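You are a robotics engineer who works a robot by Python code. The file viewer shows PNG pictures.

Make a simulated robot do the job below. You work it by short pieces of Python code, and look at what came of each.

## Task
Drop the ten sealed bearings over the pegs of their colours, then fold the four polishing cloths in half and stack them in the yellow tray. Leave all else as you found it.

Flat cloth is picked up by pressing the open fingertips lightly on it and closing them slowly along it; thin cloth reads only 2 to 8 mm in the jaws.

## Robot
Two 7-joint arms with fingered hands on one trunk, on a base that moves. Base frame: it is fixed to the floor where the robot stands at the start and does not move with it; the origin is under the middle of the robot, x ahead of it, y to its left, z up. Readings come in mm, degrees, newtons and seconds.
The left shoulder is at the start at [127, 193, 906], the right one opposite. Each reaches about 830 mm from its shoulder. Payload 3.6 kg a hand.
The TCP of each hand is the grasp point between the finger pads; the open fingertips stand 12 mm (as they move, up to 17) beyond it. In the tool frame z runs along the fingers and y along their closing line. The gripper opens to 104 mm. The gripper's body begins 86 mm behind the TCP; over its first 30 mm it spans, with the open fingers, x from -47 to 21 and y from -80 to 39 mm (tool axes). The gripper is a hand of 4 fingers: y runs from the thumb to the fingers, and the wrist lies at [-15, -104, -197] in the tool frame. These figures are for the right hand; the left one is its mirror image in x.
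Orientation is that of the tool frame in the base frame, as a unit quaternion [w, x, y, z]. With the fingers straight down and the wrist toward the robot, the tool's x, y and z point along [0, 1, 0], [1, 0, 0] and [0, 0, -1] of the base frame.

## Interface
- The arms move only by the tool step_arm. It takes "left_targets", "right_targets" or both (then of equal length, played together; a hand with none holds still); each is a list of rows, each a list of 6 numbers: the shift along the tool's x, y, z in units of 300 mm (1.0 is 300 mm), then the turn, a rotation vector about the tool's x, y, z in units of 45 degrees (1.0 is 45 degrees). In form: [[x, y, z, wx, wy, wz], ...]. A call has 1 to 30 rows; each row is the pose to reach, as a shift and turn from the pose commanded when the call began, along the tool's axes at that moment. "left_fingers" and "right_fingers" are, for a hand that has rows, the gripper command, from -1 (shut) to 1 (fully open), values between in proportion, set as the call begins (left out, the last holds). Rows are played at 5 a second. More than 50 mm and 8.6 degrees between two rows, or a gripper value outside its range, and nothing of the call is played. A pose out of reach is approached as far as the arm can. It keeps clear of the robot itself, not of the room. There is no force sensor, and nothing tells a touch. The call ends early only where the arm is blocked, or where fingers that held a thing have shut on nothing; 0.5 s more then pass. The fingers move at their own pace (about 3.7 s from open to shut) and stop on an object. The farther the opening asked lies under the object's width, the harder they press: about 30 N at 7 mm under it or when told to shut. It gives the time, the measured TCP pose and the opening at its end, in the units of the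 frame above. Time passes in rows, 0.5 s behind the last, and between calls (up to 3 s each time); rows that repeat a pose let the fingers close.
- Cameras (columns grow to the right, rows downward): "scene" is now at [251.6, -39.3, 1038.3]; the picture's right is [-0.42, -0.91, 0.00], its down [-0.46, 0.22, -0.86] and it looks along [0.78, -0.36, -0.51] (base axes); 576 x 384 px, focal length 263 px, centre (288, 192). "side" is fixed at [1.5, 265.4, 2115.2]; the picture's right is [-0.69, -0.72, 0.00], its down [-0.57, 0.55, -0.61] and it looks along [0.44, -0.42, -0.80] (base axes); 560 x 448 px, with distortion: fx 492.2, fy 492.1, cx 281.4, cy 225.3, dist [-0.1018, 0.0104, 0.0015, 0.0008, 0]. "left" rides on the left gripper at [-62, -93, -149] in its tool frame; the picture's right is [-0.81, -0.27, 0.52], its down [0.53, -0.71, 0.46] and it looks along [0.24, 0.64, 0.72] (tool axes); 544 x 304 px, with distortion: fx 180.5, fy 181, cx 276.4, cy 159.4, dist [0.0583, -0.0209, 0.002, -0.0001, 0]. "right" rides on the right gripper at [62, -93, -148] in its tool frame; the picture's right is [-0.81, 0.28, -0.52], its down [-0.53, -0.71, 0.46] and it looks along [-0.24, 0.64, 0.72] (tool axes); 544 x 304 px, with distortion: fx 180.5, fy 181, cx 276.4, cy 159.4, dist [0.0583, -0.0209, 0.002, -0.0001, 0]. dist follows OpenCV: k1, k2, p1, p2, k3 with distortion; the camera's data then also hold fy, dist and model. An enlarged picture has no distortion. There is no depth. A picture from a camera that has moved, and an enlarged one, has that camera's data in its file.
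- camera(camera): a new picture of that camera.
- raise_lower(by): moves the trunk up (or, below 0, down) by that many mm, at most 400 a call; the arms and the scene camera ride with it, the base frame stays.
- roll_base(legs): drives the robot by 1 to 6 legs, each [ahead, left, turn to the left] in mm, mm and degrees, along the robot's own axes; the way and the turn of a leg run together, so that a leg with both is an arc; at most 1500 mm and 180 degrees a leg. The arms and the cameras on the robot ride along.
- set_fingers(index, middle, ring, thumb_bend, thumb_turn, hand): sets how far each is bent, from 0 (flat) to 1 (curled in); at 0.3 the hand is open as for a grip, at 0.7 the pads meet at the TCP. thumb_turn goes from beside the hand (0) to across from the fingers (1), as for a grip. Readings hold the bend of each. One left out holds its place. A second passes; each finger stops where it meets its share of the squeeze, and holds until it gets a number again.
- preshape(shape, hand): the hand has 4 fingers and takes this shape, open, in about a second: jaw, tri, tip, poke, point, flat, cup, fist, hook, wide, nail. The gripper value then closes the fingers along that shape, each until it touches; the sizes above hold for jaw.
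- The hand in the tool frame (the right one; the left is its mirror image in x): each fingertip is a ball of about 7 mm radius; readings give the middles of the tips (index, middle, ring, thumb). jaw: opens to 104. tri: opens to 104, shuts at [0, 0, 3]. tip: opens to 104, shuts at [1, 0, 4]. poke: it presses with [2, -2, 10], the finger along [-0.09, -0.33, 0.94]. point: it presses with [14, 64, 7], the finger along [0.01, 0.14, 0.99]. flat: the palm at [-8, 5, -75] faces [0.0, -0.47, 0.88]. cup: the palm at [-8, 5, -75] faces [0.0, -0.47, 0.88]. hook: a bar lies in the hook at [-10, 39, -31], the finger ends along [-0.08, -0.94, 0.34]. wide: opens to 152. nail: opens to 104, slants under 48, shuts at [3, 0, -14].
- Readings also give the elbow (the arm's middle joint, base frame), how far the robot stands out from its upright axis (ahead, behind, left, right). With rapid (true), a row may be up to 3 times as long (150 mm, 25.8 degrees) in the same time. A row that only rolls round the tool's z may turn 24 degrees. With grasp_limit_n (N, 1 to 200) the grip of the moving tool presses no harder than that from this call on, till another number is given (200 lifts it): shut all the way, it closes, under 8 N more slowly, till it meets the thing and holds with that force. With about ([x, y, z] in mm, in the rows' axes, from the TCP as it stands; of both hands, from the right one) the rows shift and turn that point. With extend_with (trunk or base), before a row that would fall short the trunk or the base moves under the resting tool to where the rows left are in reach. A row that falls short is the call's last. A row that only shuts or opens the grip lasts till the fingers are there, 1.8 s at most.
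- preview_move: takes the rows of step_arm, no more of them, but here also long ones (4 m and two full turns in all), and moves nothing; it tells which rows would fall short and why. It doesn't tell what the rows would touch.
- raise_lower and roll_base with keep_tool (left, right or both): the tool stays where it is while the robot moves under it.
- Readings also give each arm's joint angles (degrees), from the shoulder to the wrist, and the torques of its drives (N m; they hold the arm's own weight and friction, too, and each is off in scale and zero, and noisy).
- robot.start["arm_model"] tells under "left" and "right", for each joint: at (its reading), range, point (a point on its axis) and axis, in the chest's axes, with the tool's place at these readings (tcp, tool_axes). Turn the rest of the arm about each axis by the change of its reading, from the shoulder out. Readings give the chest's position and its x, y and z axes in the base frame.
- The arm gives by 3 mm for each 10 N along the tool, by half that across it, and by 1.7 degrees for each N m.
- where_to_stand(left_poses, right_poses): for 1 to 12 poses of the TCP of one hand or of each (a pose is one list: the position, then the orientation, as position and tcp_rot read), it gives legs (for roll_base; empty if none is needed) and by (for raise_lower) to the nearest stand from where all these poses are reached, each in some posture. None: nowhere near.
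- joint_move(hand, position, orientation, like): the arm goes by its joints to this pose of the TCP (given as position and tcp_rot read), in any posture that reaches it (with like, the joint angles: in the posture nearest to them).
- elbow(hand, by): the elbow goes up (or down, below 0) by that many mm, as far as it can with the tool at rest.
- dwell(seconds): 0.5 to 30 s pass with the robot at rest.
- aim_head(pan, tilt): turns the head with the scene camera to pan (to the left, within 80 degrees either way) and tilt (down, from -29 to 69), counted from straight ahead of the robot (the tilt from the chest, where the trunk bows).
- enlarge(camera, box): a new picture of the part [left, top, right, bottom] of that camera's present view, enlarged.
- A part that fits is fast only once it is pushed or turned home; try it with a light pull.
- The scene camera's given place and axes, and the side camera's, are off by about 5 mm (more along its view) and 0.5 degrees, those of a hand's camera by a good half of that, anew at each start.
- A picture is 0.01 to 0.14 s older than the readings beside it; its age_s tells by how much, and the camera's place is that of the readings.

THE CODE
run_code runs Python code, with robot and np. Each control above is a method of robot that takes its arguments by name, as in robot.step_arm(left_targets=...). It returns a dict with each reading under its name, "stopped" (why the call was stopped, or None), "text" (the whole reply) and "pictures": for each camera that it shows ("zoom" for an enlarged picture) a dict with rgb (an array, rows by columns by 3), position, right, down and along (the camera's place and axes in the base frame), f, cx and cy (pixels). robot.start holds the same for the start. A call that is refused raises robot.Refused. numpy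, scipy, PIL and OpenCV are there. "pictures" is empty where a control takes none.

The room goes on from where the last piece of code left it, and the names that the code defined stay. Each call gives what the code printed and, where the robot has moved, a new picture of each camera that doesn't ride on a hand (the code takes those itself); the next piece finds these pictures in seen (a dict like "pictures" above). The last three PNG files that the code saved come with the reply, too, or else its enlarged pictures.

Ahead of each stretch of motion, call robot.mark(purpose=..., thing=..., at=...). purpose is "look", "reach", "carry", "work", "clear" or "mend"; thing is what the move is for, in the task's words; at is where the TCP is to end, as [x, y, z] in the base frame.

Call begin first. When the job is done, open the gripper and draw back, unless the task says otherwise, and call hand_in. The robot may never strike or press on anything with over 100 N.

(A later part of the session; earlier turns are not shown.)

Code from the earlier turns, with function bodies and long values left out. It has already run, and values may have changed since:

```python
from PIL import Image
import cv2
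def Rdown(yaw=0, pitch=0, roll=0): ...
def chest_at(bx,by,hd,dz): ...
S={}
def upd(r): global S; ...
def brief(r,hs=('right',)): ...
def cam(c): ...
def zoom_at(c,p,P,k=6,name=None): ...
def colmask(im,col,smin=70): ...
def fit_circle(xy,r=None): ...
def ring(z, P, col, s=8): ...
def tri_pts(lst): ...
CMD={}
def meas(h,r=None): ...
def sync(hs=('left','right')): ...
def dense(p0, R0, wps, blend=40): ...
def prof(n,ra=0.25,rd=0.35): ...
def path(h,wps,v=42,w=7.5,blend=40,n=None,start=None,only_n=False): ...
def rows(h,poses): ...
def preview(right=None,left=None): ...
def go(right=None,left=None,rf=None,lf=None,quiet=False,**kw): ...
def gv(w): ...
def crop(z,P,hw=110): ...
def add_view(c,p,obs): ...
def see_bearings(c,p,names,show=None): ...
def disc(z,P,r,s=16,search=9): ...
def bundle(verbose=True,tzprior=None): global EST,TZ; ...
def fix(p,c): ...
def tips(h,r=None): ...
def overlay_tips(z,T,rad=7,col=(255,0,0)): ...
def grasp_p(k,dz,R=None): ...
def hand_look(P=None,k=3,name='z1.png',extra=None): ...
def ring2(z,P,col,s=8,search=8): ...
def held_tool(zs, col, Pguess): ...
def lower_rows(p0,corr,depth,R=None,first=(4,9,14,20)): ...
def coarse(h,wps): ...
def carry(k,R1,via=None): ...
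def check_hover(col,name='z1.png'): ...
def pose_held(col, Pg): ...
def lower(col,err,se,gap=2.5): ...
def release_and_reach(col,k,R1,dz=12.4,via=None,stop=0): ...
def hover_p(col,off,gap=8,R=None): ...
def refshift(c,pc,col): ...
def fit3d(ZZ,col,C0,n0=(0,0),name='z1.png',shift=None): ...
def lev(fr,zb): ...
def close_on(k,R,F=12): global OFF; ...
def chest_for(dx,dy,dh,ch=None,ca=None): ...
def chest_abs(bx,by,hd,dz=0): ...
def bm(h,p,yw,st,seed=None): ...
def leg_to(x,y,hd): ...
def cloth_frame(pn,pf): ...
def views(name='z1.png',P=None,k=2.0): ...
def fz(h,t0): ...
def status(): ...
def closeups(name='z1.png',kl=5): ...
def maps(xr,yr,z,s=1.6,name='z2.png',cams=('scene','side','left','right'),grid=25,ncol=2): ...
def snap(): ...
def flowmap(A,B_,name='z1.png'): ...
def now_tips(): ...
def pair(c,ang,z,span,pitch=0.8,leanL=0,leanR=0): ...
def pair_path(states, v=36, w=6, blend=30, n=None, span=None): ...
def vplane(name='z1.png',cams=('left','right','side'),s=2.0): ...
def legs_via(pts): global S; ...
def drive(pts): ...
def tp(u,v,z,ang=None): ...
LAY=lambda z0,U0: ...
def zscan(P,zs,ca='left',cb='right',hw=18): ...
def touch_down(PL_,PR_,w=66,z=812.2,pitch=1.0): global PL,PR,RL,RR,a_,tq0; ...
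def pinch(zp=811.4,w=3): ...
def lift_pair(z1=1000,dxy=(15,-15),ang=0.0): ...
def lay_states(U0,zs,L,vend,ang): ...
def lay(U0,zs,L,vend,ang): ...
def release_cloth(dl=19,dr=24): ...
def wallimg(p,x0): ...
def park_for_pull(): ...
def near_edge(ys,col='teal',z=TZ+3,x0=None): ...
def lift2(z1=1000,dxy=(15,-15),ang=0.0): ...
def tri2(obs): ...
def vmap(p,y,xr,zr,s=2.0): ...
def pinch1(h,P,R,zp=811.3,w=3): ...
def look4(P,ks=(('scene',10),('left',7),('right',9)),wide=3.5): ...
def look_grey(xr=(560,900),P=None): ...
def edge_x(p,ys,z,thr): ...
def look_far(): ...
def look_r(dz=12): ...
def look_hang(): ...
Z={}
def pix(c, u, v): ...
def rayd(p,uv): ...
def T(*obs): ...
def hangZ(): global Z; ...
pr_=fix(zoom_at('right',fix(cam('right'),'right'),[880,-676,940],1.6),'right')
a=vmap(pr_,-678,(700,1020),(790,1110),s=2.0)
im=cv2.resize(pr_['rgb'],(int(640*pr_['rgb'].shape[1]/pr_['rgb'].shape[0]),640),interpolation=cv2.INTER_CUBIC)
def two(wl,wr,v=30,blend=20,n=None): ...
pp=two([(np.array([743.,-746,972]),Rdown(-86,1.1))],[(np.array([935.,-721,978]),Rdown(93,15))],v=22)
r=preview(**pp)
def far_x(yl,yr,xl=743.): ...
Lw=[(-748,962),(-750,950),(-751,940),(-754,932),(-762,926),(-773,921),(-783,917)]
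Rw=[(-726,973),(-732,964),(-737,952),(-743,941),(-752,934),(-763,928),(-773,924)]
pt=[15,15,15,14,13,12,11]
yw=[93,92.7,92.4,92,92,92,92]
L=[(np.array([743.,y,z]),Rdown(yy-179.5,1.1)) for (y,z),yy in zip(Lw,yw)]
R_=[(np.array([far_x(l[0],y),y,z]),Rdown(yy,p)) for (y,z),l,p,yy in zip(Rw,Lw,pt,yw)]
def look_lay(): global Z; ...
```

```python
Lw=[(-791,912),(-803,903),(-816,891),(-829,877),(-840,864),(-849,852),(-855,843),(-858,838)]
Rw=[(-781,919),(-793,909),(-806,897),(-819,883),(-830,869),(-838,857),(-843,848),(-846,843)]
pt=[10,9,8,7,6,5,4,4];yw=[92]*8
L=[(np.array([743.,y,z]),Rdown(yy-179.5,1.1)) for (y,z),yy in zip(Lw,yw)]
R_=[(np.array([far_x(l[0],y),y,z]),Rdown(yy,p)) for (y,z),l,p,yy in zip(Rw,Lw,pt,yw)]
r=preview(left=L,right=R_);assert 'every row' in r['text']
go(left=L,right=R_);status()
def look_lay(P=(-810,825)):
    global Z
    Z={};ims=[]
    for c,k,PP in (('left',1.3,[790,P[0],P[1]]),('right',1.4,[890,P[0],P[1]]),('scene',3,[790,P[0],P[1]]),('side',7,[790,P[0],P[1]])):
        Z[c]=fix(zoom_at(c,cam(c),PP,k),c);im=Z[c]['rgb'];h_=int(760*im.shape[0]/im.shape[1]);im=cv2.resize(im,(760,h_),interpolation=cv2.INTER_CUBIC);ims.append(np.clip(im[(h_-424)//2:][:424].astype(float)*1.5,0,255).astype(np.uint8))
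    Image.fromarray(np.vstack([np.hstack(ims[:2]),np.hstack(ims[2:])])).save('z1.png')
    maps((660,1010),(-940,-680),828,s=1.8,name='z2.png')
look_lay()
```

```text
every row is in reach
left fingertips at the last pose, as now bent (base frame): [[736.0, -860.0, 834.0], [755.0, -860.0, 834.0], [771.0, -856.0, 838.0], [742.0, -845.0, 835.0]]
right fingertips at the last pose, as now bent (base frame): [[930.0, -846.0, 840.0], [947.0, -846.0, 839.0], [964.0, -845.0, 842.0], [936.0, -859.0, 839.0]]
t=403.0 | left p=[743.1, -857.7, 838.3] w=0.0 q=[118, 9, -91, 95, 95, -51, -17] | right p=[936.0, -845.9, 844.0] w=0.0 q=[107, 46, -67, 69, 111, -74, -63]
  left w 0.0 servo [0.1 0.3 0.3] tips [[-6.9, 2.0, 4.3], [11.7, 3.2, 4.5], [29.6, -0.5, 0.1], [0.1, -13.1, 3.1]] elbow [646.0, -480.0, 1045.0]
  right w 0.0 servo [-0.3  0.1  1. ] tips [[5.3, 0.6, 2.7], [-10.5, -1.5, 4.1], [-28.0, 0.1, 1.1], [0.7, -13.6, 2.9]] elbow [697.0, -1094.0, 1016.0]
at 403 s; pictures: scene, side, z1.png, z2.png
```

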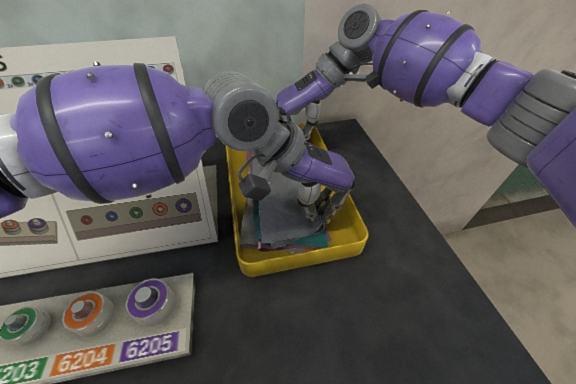

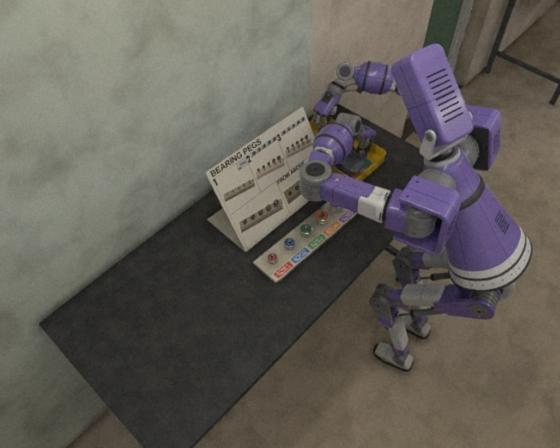

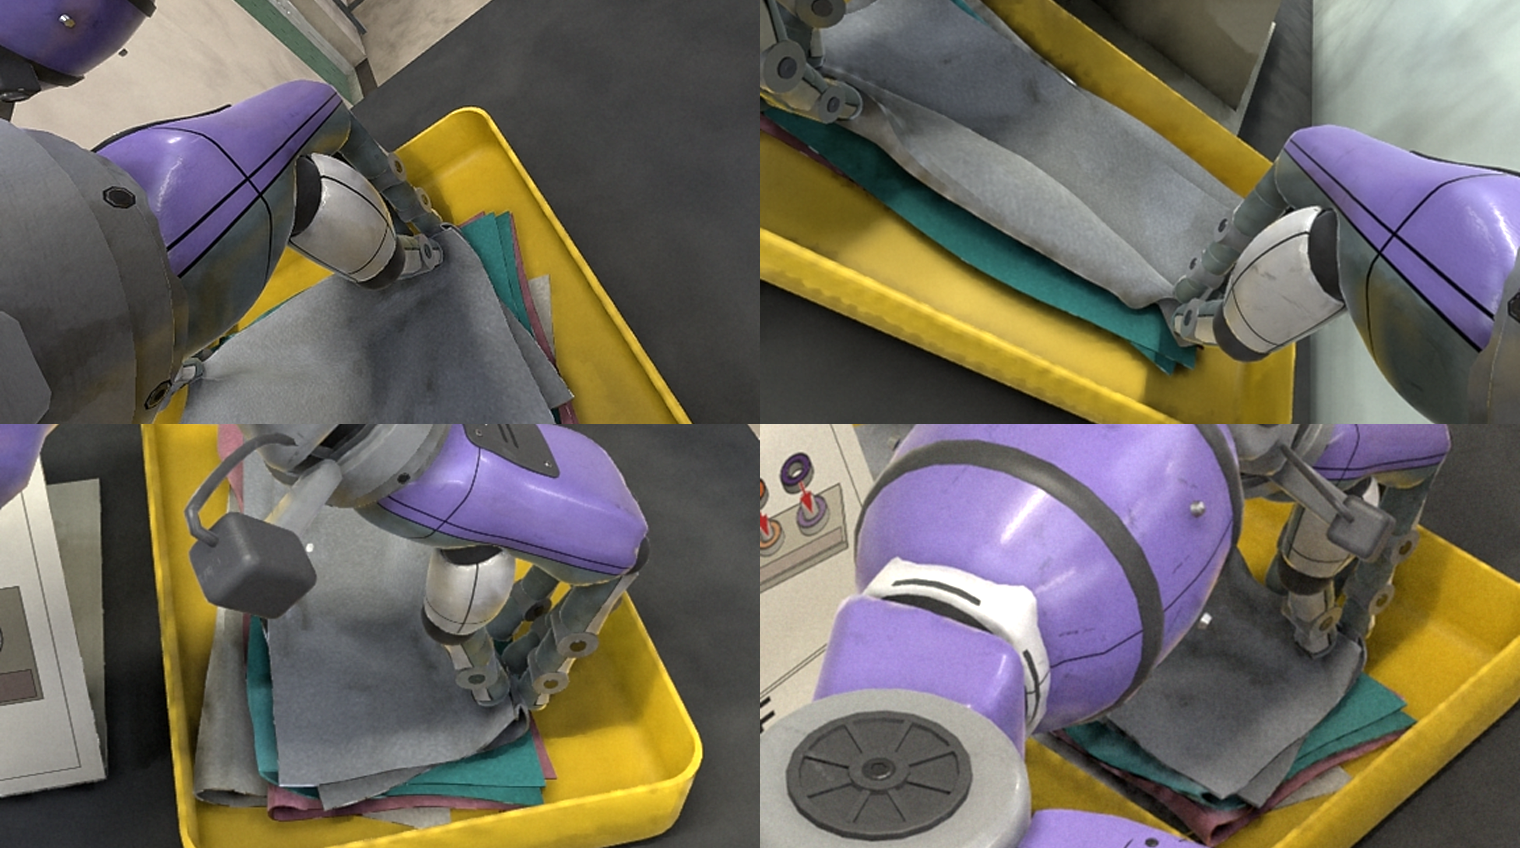

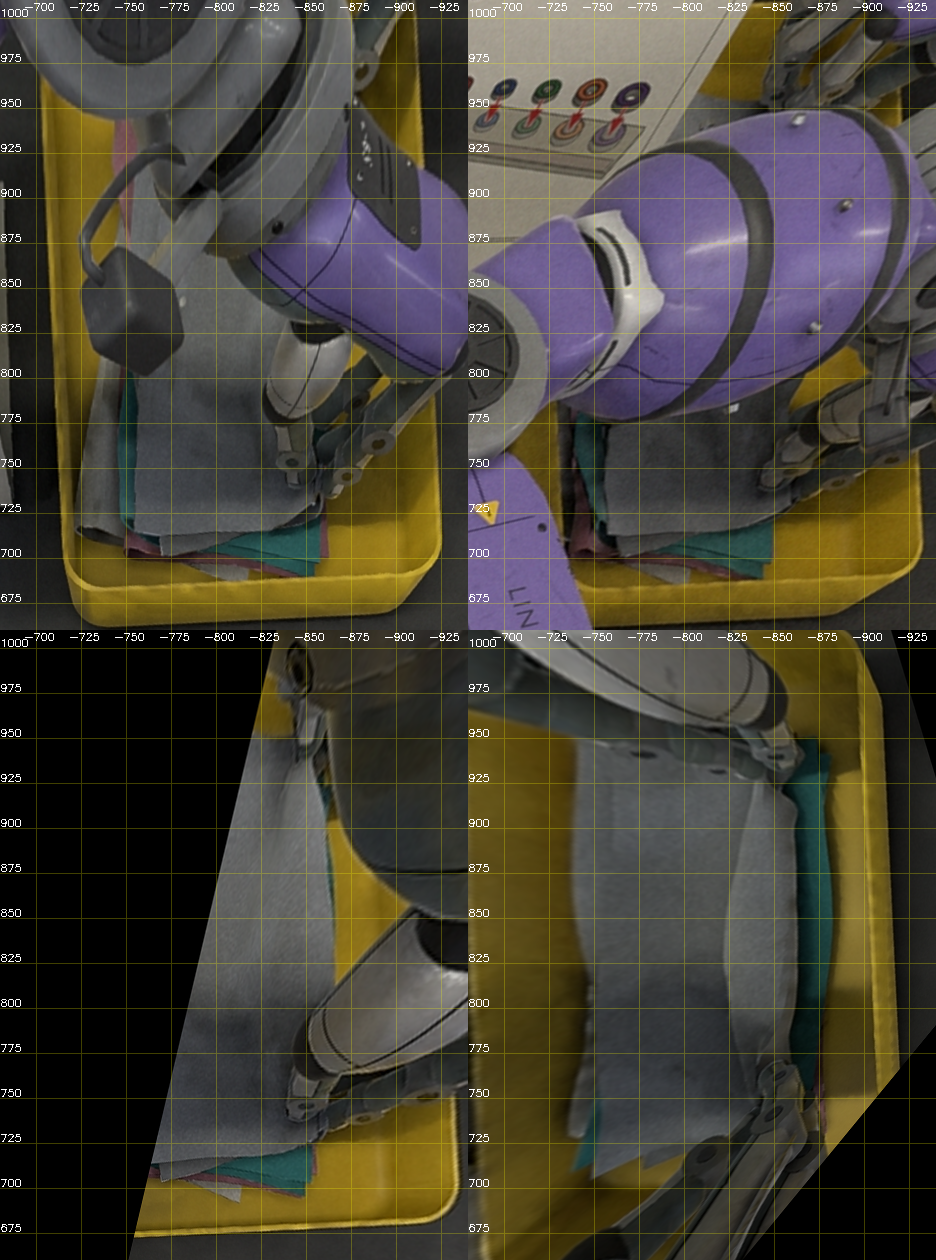

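```python
ims=[]
for c,k,PP in (('right',4,[935,-765,838]),('right',4,[935,-850,830]),('left',4,[940,-820,835]),('scene',8,[930,-765,838])):
    z=zoom_at(c,fix(cam(c),c),PP,k);im=z['rgb'];h_=int(760*im.shape[0]/im.shape[1]);im=cv2.resize(im,(760,h_),interpolation=cv2.INTER_CUBIC);ims.append(np.clip(im[(h_-424)//2:][:424].astype(float)*1.6,0,255).astype(np.uint8))
Image.fromarray(np.vstack([np.hstack(ims[:2]),np.hstack(ims[2:])])).save('z1.png')
```

```text
at 403 s; pictures: z1.png
```

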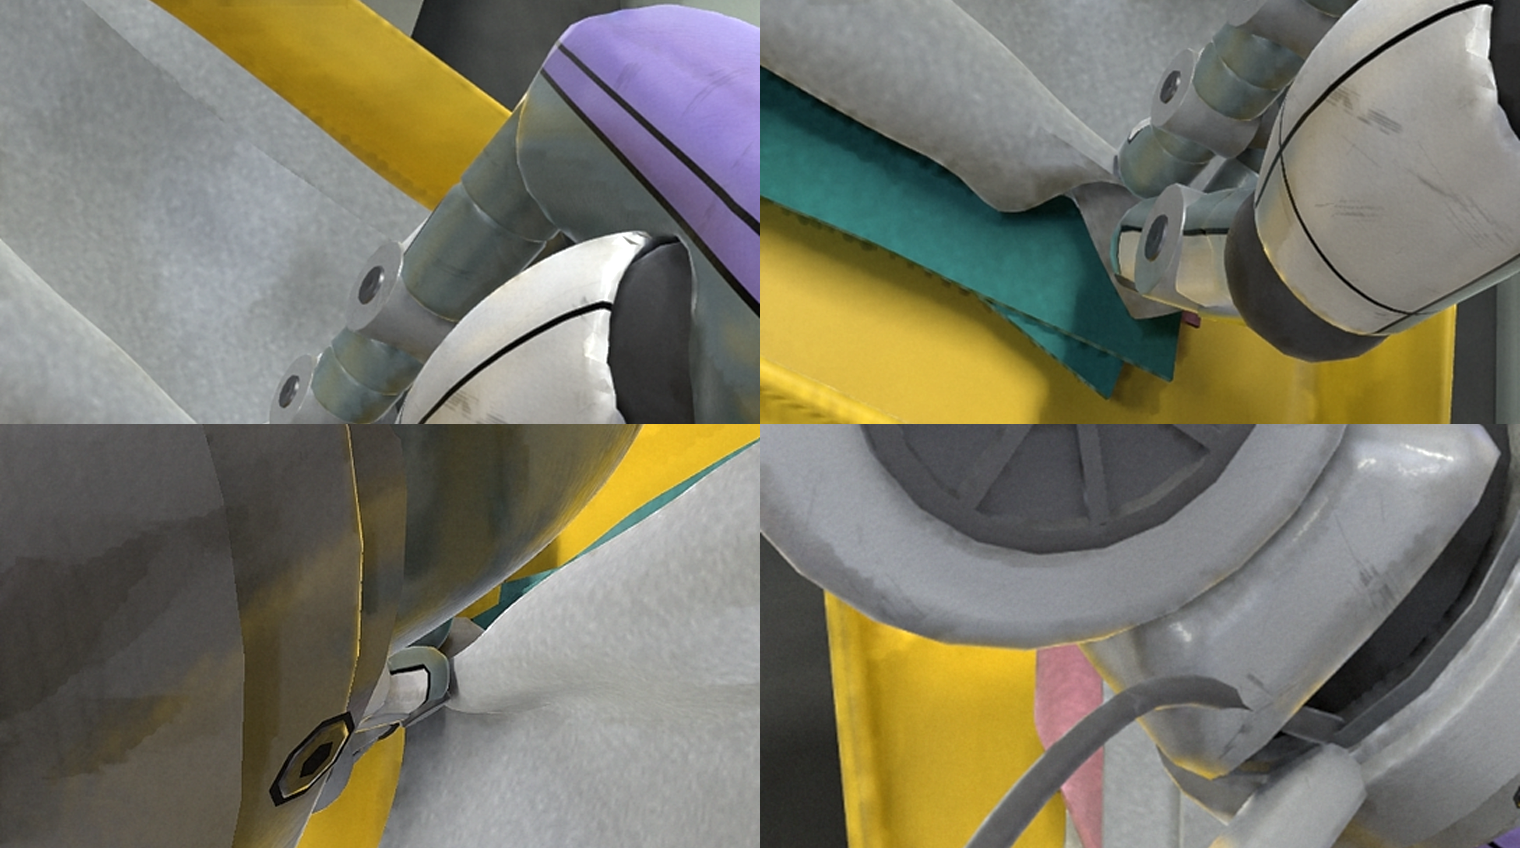

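```python
out={}
for h in ('left','right'):
    p,R=CMD[h]
    out[h]=[(p+[0,-1,-2],R),(p+[0,-3,-3],R),(p+[0,-6,-2],R),(p+[0,-9,3],R),(p+[0,-11,13],R),(p+[0,-10,30],R),(p+[0,-4,50],R),(np.r_[p[0],-842,910],R),(np.r_[p[0],-832,922],R),(np.r_[p[0],-828,926],R)]
robot.mark(purpose="clear",thing="grey polishing cloth",at=[936.,-828.,926.])
go(left=out['left'],right=out['right'],lf=gv(22),rf=gv(22),grasp_limit_n=200);status()
look_lay()
```

```text
t=405.5 | left p=[743.0, -827.7, 926.7] w=20.4 q=[126, 14, -84, 98, 104, -59, -17] | right p=[936.1, -828.2, 926.7] w=19.6 q=[115, 43, -65, 69, 111, -82, -55]
  left w 20.4 servo [0.  0.3 0.7] tips [[-5.4, 17.8, 4.3], [10.9, 17.7, 3.6], [28.0, 18.0, 0.6], [0.2, -19.2, 2.1]] elbow [638.0, -455.0, 1089.0]
  right w 19.6 servo [-0.2 -0.2  0.7] tips [[5.4, 18.0, 4.3], [-11.0, 18.8, 4.1], [-26.9, 18.7, -0.6], [0.7, -19.5, 3.5]] elbow [709.0, -1082.0, 1048.0]
at 405 s; pictures: scene, side, z1.png, z2.png
```

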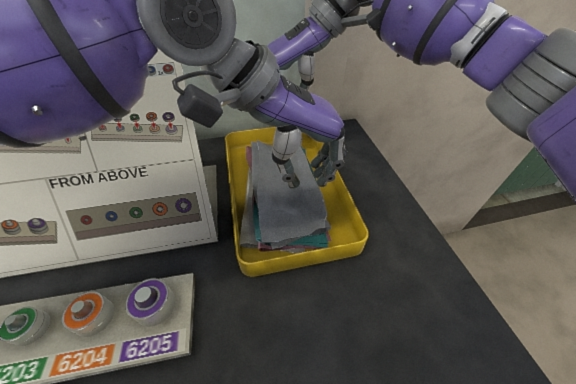

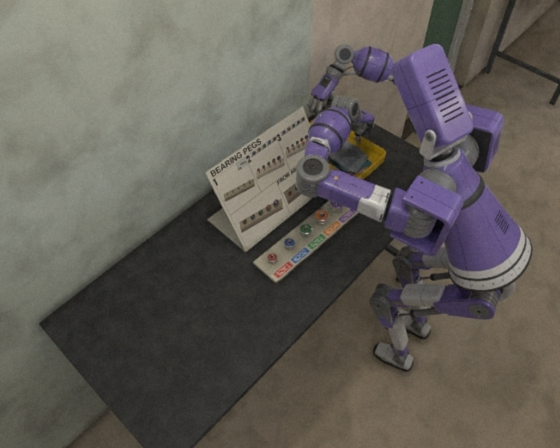

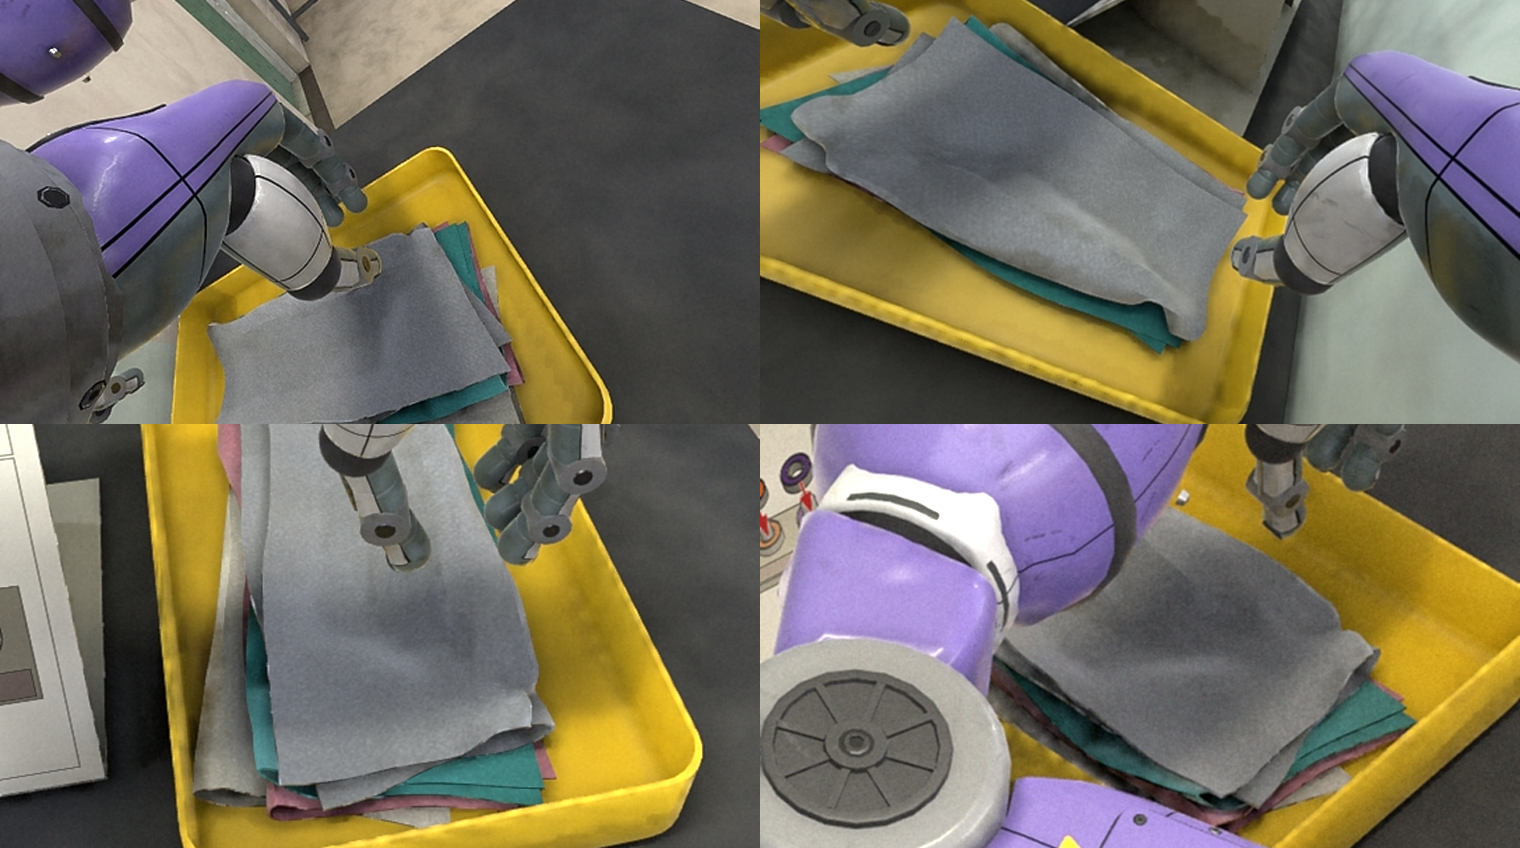

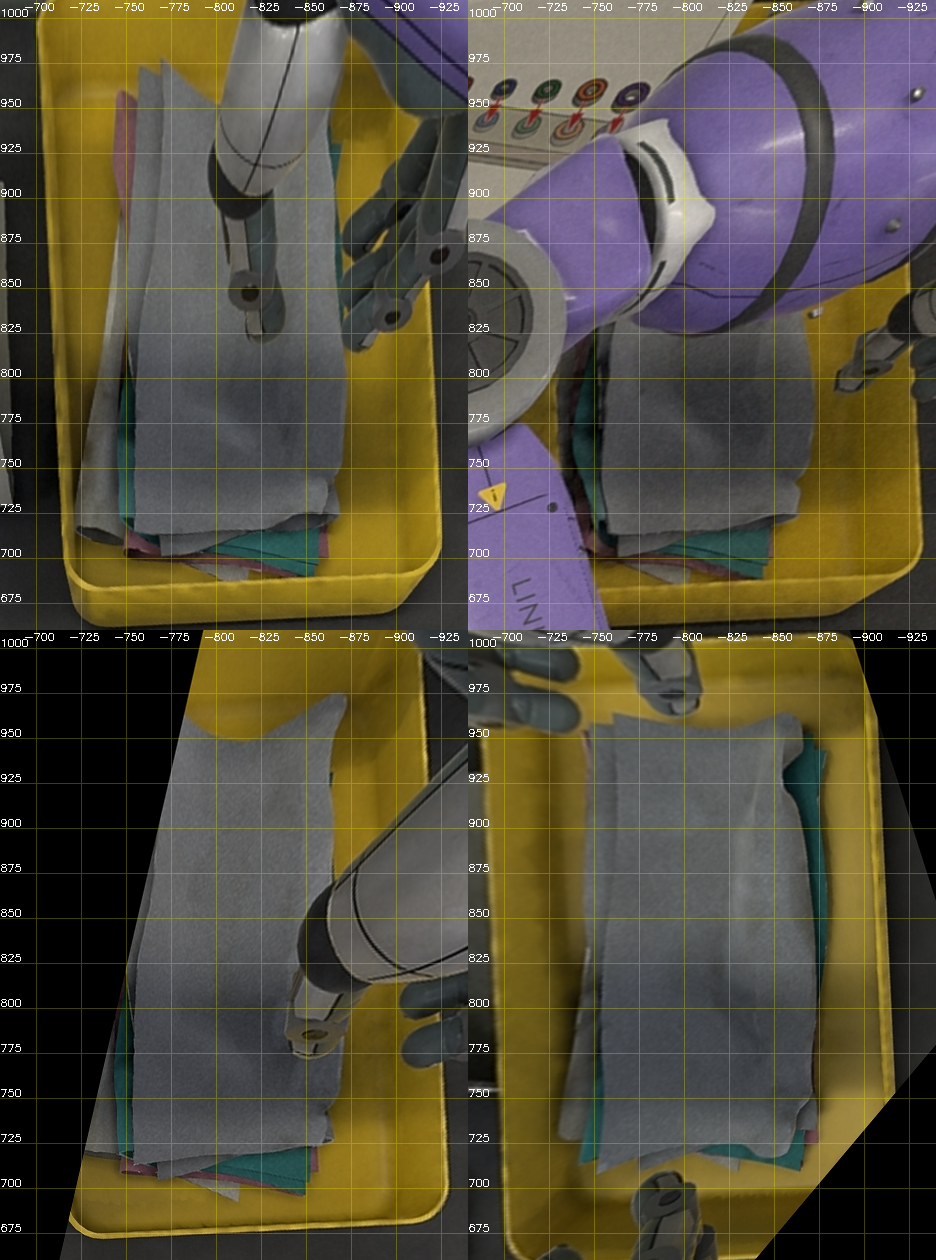

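```python
b=np.array(S['robot x, y, heading'][:2])
wl=[(np.r_[b+[360,-10],965],Rdown(-80,1)),(np.r_[b+[250,150],985],Rdown(-45,1))]
wr=[(np.r_[b+[550,-190],960],Rdown(85,2)),(np.r_[b+[330,-210],985],Rdown(62,1))]
pp=two(wl,wr,v=42,blend=60,n=14)
r=preview(**pp);assert 'every row' in r['text']
robot.mark(purpose="clear",thing="stack of polishing cloths",at=[float(x) for x in wr[-1][0]])
go(lf=1,rf=1,grasp_limit_n=200,**pp);status()
ims=[]
for c,k,PP in (('scene',3,[820,-810,825]),('side',7,[830,-810,825]),('scene',2.2,[645,-480,830]),('side',5,[660,-450,830])):
    z=zoom_at(c,fix(cam(c),c),PP,k);im=z['rgb'];h_=int(760*im.shape[0]/im.shape[1]);im=cv2.resize(im,(760,h_),interpolation=cv2.INTER_CUBIC);ims.append(np.clip(im[(h_-500)//2:][:500].astype(float)*1.3,0,255).astype(np.uint8))
Image.fromarray(np.vstack([np.hstack(ims[:2]),np.hstack(ims[2:])])).save('z1.png')
a=cv2.resize(robot.start['pictures']['side']['rgb'],(840,672),interpolation=cv2.INTER_CUBIC);b2=cv2.resize(cam('side')['rgb'],(840,672),interpolation=cv2.INTER_CUBIC)
Image.fromarray(np.hstack([a,b2])).save('z2.png')
```

```text
left hand would fall short: row 9, 10, 11, 12, 13, 14 (row 9: joint 4 at its end (1 is at the shoulder); short by 11.0 mm and 2.0 degrees; the last pose is in reach with the trunk moved by -150.0 mm; with extend_with the robot looks for a place from which the rows are in reach)
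left fingertips at the last pose, as now bent (base frame): [[559.0, -639.0, 982.0], [571.0, -627.0, 982.0], [583.0, -615.0, 986.0], [537.0, -609.0, 982.0]]
right fingertips at the last pose, as now bent (base frame): [[633.0, -964.0, 982.0], [648.0, -972.0, 982.0], [662.0, -979.0, 986.0], [621.0, -999.0, 982.0]]
Traceback (most recent call last):
  File "code139", line 5, in <module>
    r=preview(**pp);assert 'every row' in r['text']
                           ^^^^^^^^^^^^^^^^^^^^^^^^
AssertionError
at 405 s; pictures: scene, side
```

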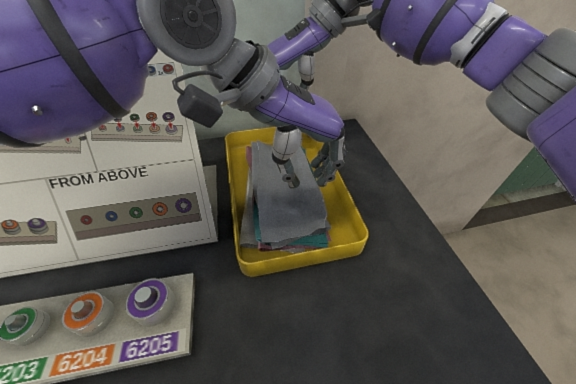

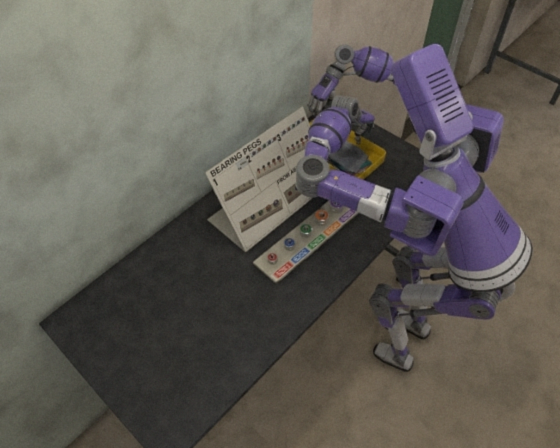

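```python
wl=[(np.r_[b+[400,-25],965],Rdown(-86,1)),(np.r_[b+[335,50],995],Rdown(-80,1))]
wr=[(np.r_[b+[550,-190],965],Rdown(85,2)),(np.r_[b+[400,-270],995],Rdown(70,1))]
pp=two(wl,wr,v=42,blend=60,n=14)
r=preview(**pp);assert 'every row' in r['text']
robot.mark(purpose="clear",thing="stack of polishing cloths",at=[float(x) for x in wr[-1][0]])
go(lf=1,rf=1,grasp_limit_n=200,**pp);status()
ims=[]
for c,k,PP in (('scene',3,[820,-810,825]),('side',7,[830,-810,825]),('scene',2.2,[645,-480,830]),('side',5,[660,-450,830])):
    z=zoom_at(c,fix(cam(c),c),PP,k);im=z['rgb'];h_=int(760*im.shape[0]/im.shape[1]);im=cv2.resize(im,(760,h_),interpolation=cv2.INTER_CUBIC);ims.append(np.clip(im[(h_-500)//2:][:500].astype(float)*1.3,0,255).astype(np.uint8))
Image.fromarray(np.vstack([np.hstack(ims[:2]),np.hstack(ims[2:])])).save('z1.png')
a=cv2.resize(robot.start['pictures']['side']['rgb'],(840,672),interpolation=cv2.INTER_CUBIC);b2=cv2.resize(cam('side')['rgb'],(840,672),interpolation=cv2.INTER_CUBIC)
Image.fromarray(np.hstack([a,b2])).save('z2.png')
```

```text
every row is in reach
left fingertips at the last pose, as now bent (base frame): [[633.0, -741.0, 992.0], [649.0, -738.0, 992.0], [666.0, -735.0, 996.0], [632.0, -704.0, 992.0]]
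right fingertips at the last pose, as now bent (base frame): [[701.0, -1023.0, 992.0], [717.0, -1029.0, 992.0], [732.0, -1035.0, 996.0], [694.0, -1060.0, 992.0]]
t=408.8 | left p=[635.5, -722.6, 995.2] w=95.6 q=[134, 39, -76, 129, 109, -62, 0] | right p=[700.8, -1042.0, 995.8] w=99.0 q=[116, 108, -60, 122, 129, -78, -40]
  left w 95.6 servo [-0.3 -0.2  0.2] tips [[-6.9, 57.6, 3.2], [11.2, 59.2, 3.9], [28.0, 60.2, -0.2], [-0.2, -59.3, 1.1]] elbow [557.0, -341.0, 1127.0]
  right w 99.0 servo [0.  0.4 0.8] tips [[5.5, 59.1, 3.6], [-11.0, 58.8, 4.4], [-28.5, 61.0, 1.0], [0.6, -59.2, 1.6]] elbow [425.0, -1256.0, 1100.0]
at 413 s; pictures: scene, side, z1.png, z2.png
```

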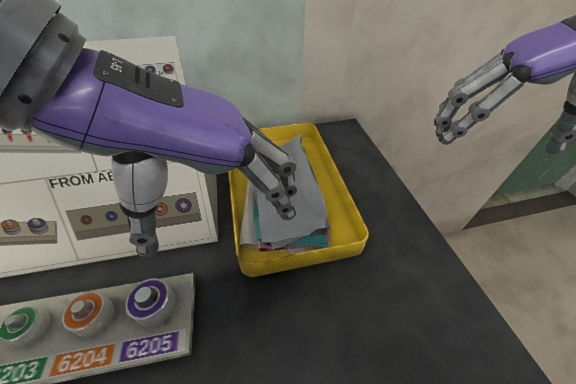

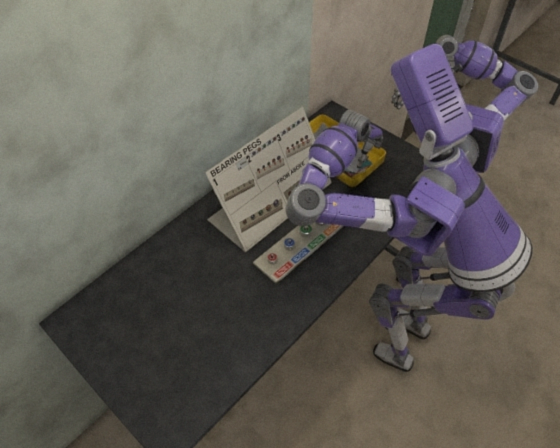

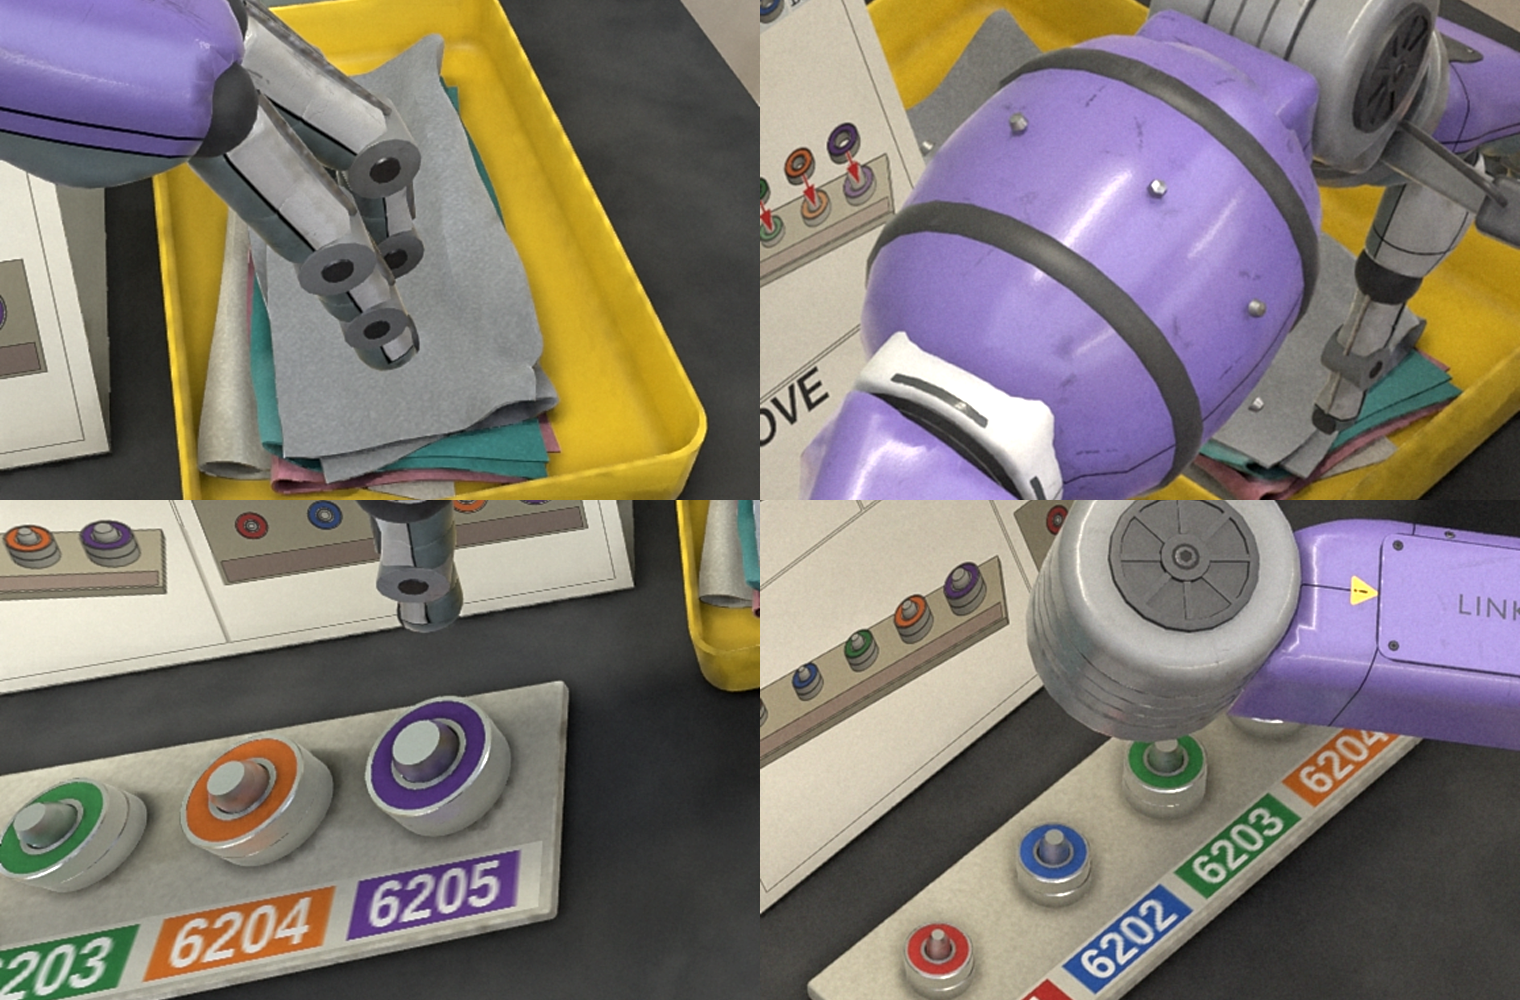

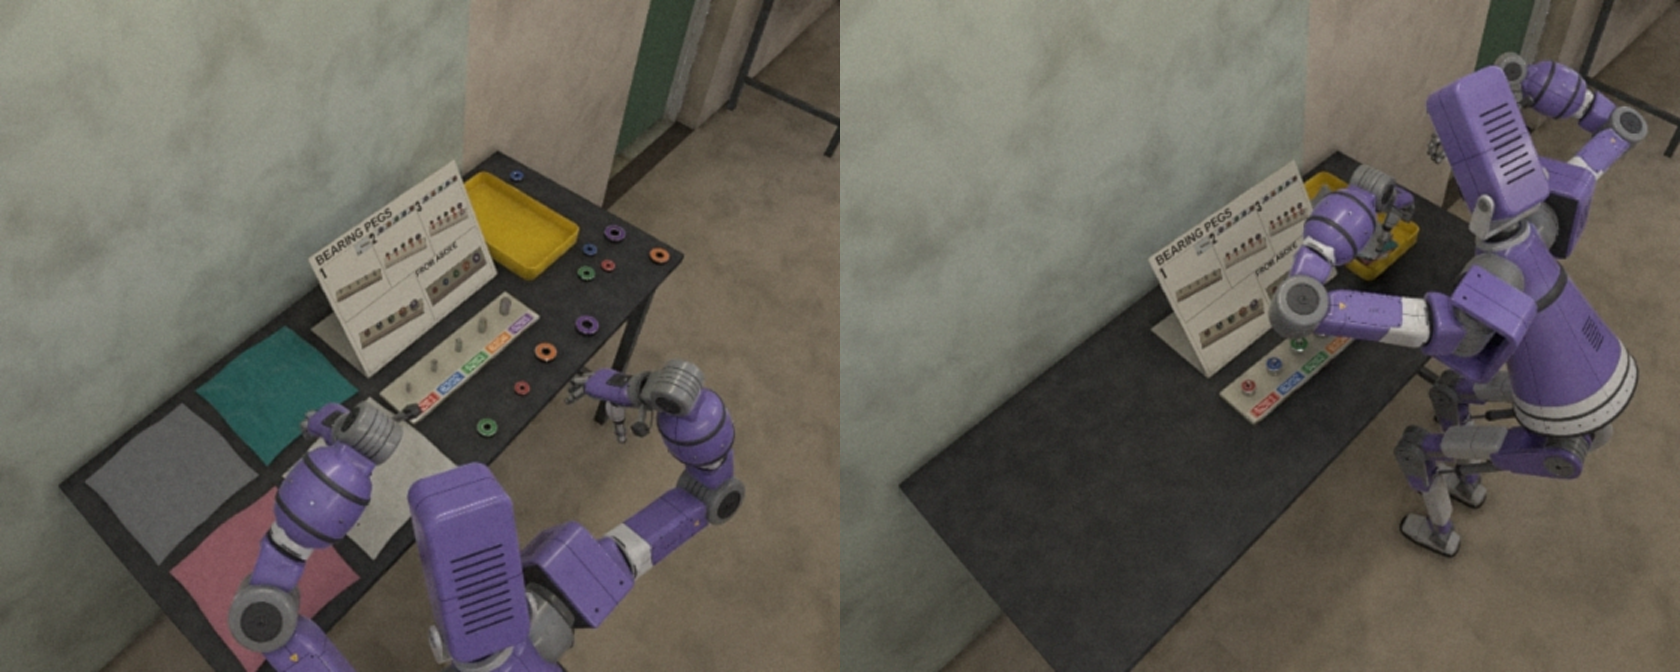

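```python
robot.mark(purpose="clear",thing="work table",at=[420.,-770.,995.])
r=upd(robot.roll_base(legs=[[-220,0,0]]));brief(r,('left','right'));sync()
ims=[]
for c,k,PP in (('side',7,[830,-810,825]),('side',4.5,[650,-450,830])):
    z=zoom_at(c,fix(cam(c),c),PP,k);im=z['rgb'];h_=int(760*im.shape[0]/im.shape[1]);im=cv2.resize(im,(760,h_),interpolation=cv2.INTER_CUBIC);ims.append(np.clip(im.astype(float)*1.3,0,255).astype(np.uint8))
Image.fromarray(np.hstack(ims)).save('z1.png')
```

```text
t=415.9 | left p=[421.1, -770.2, 995.5] w=95.6 q=[134, 39, -76, 129, 109, -62, 0] | right p=[485.4, -1089.9, 995.9] w=99.0 q=[116, 108, -60, 122, 129, -78, -40]
at 418 s; pictures: scene, side, z1.png
```

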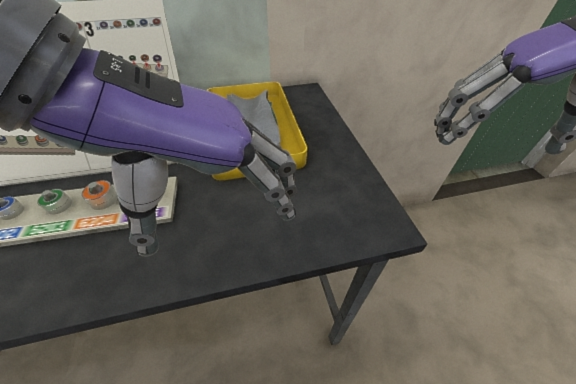

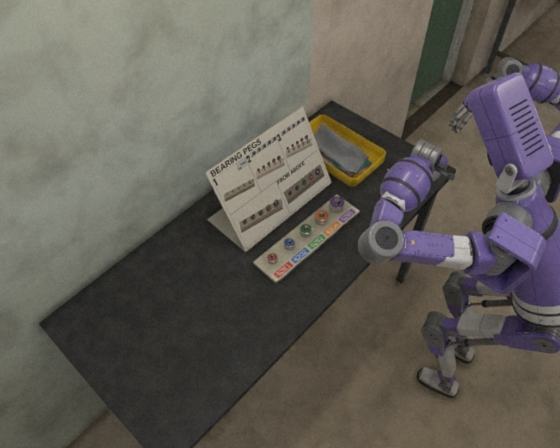

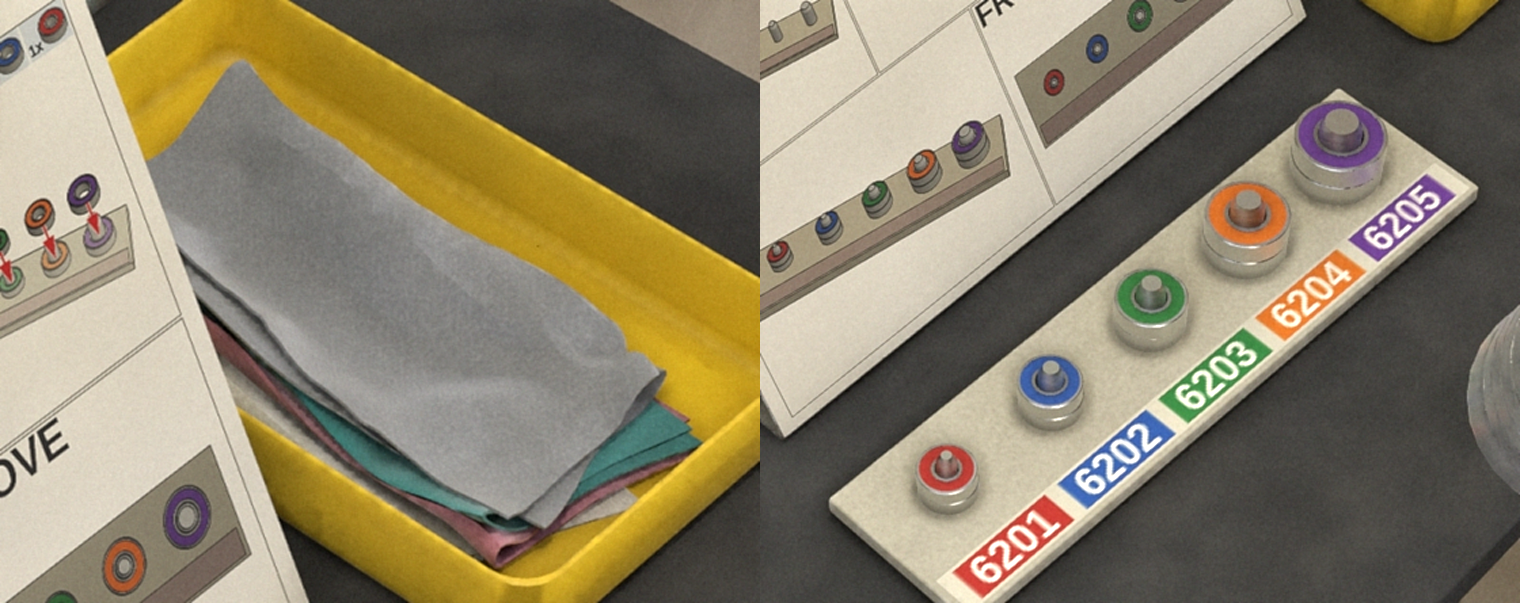

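Request:
hand_in()

```text
Handed in.
```

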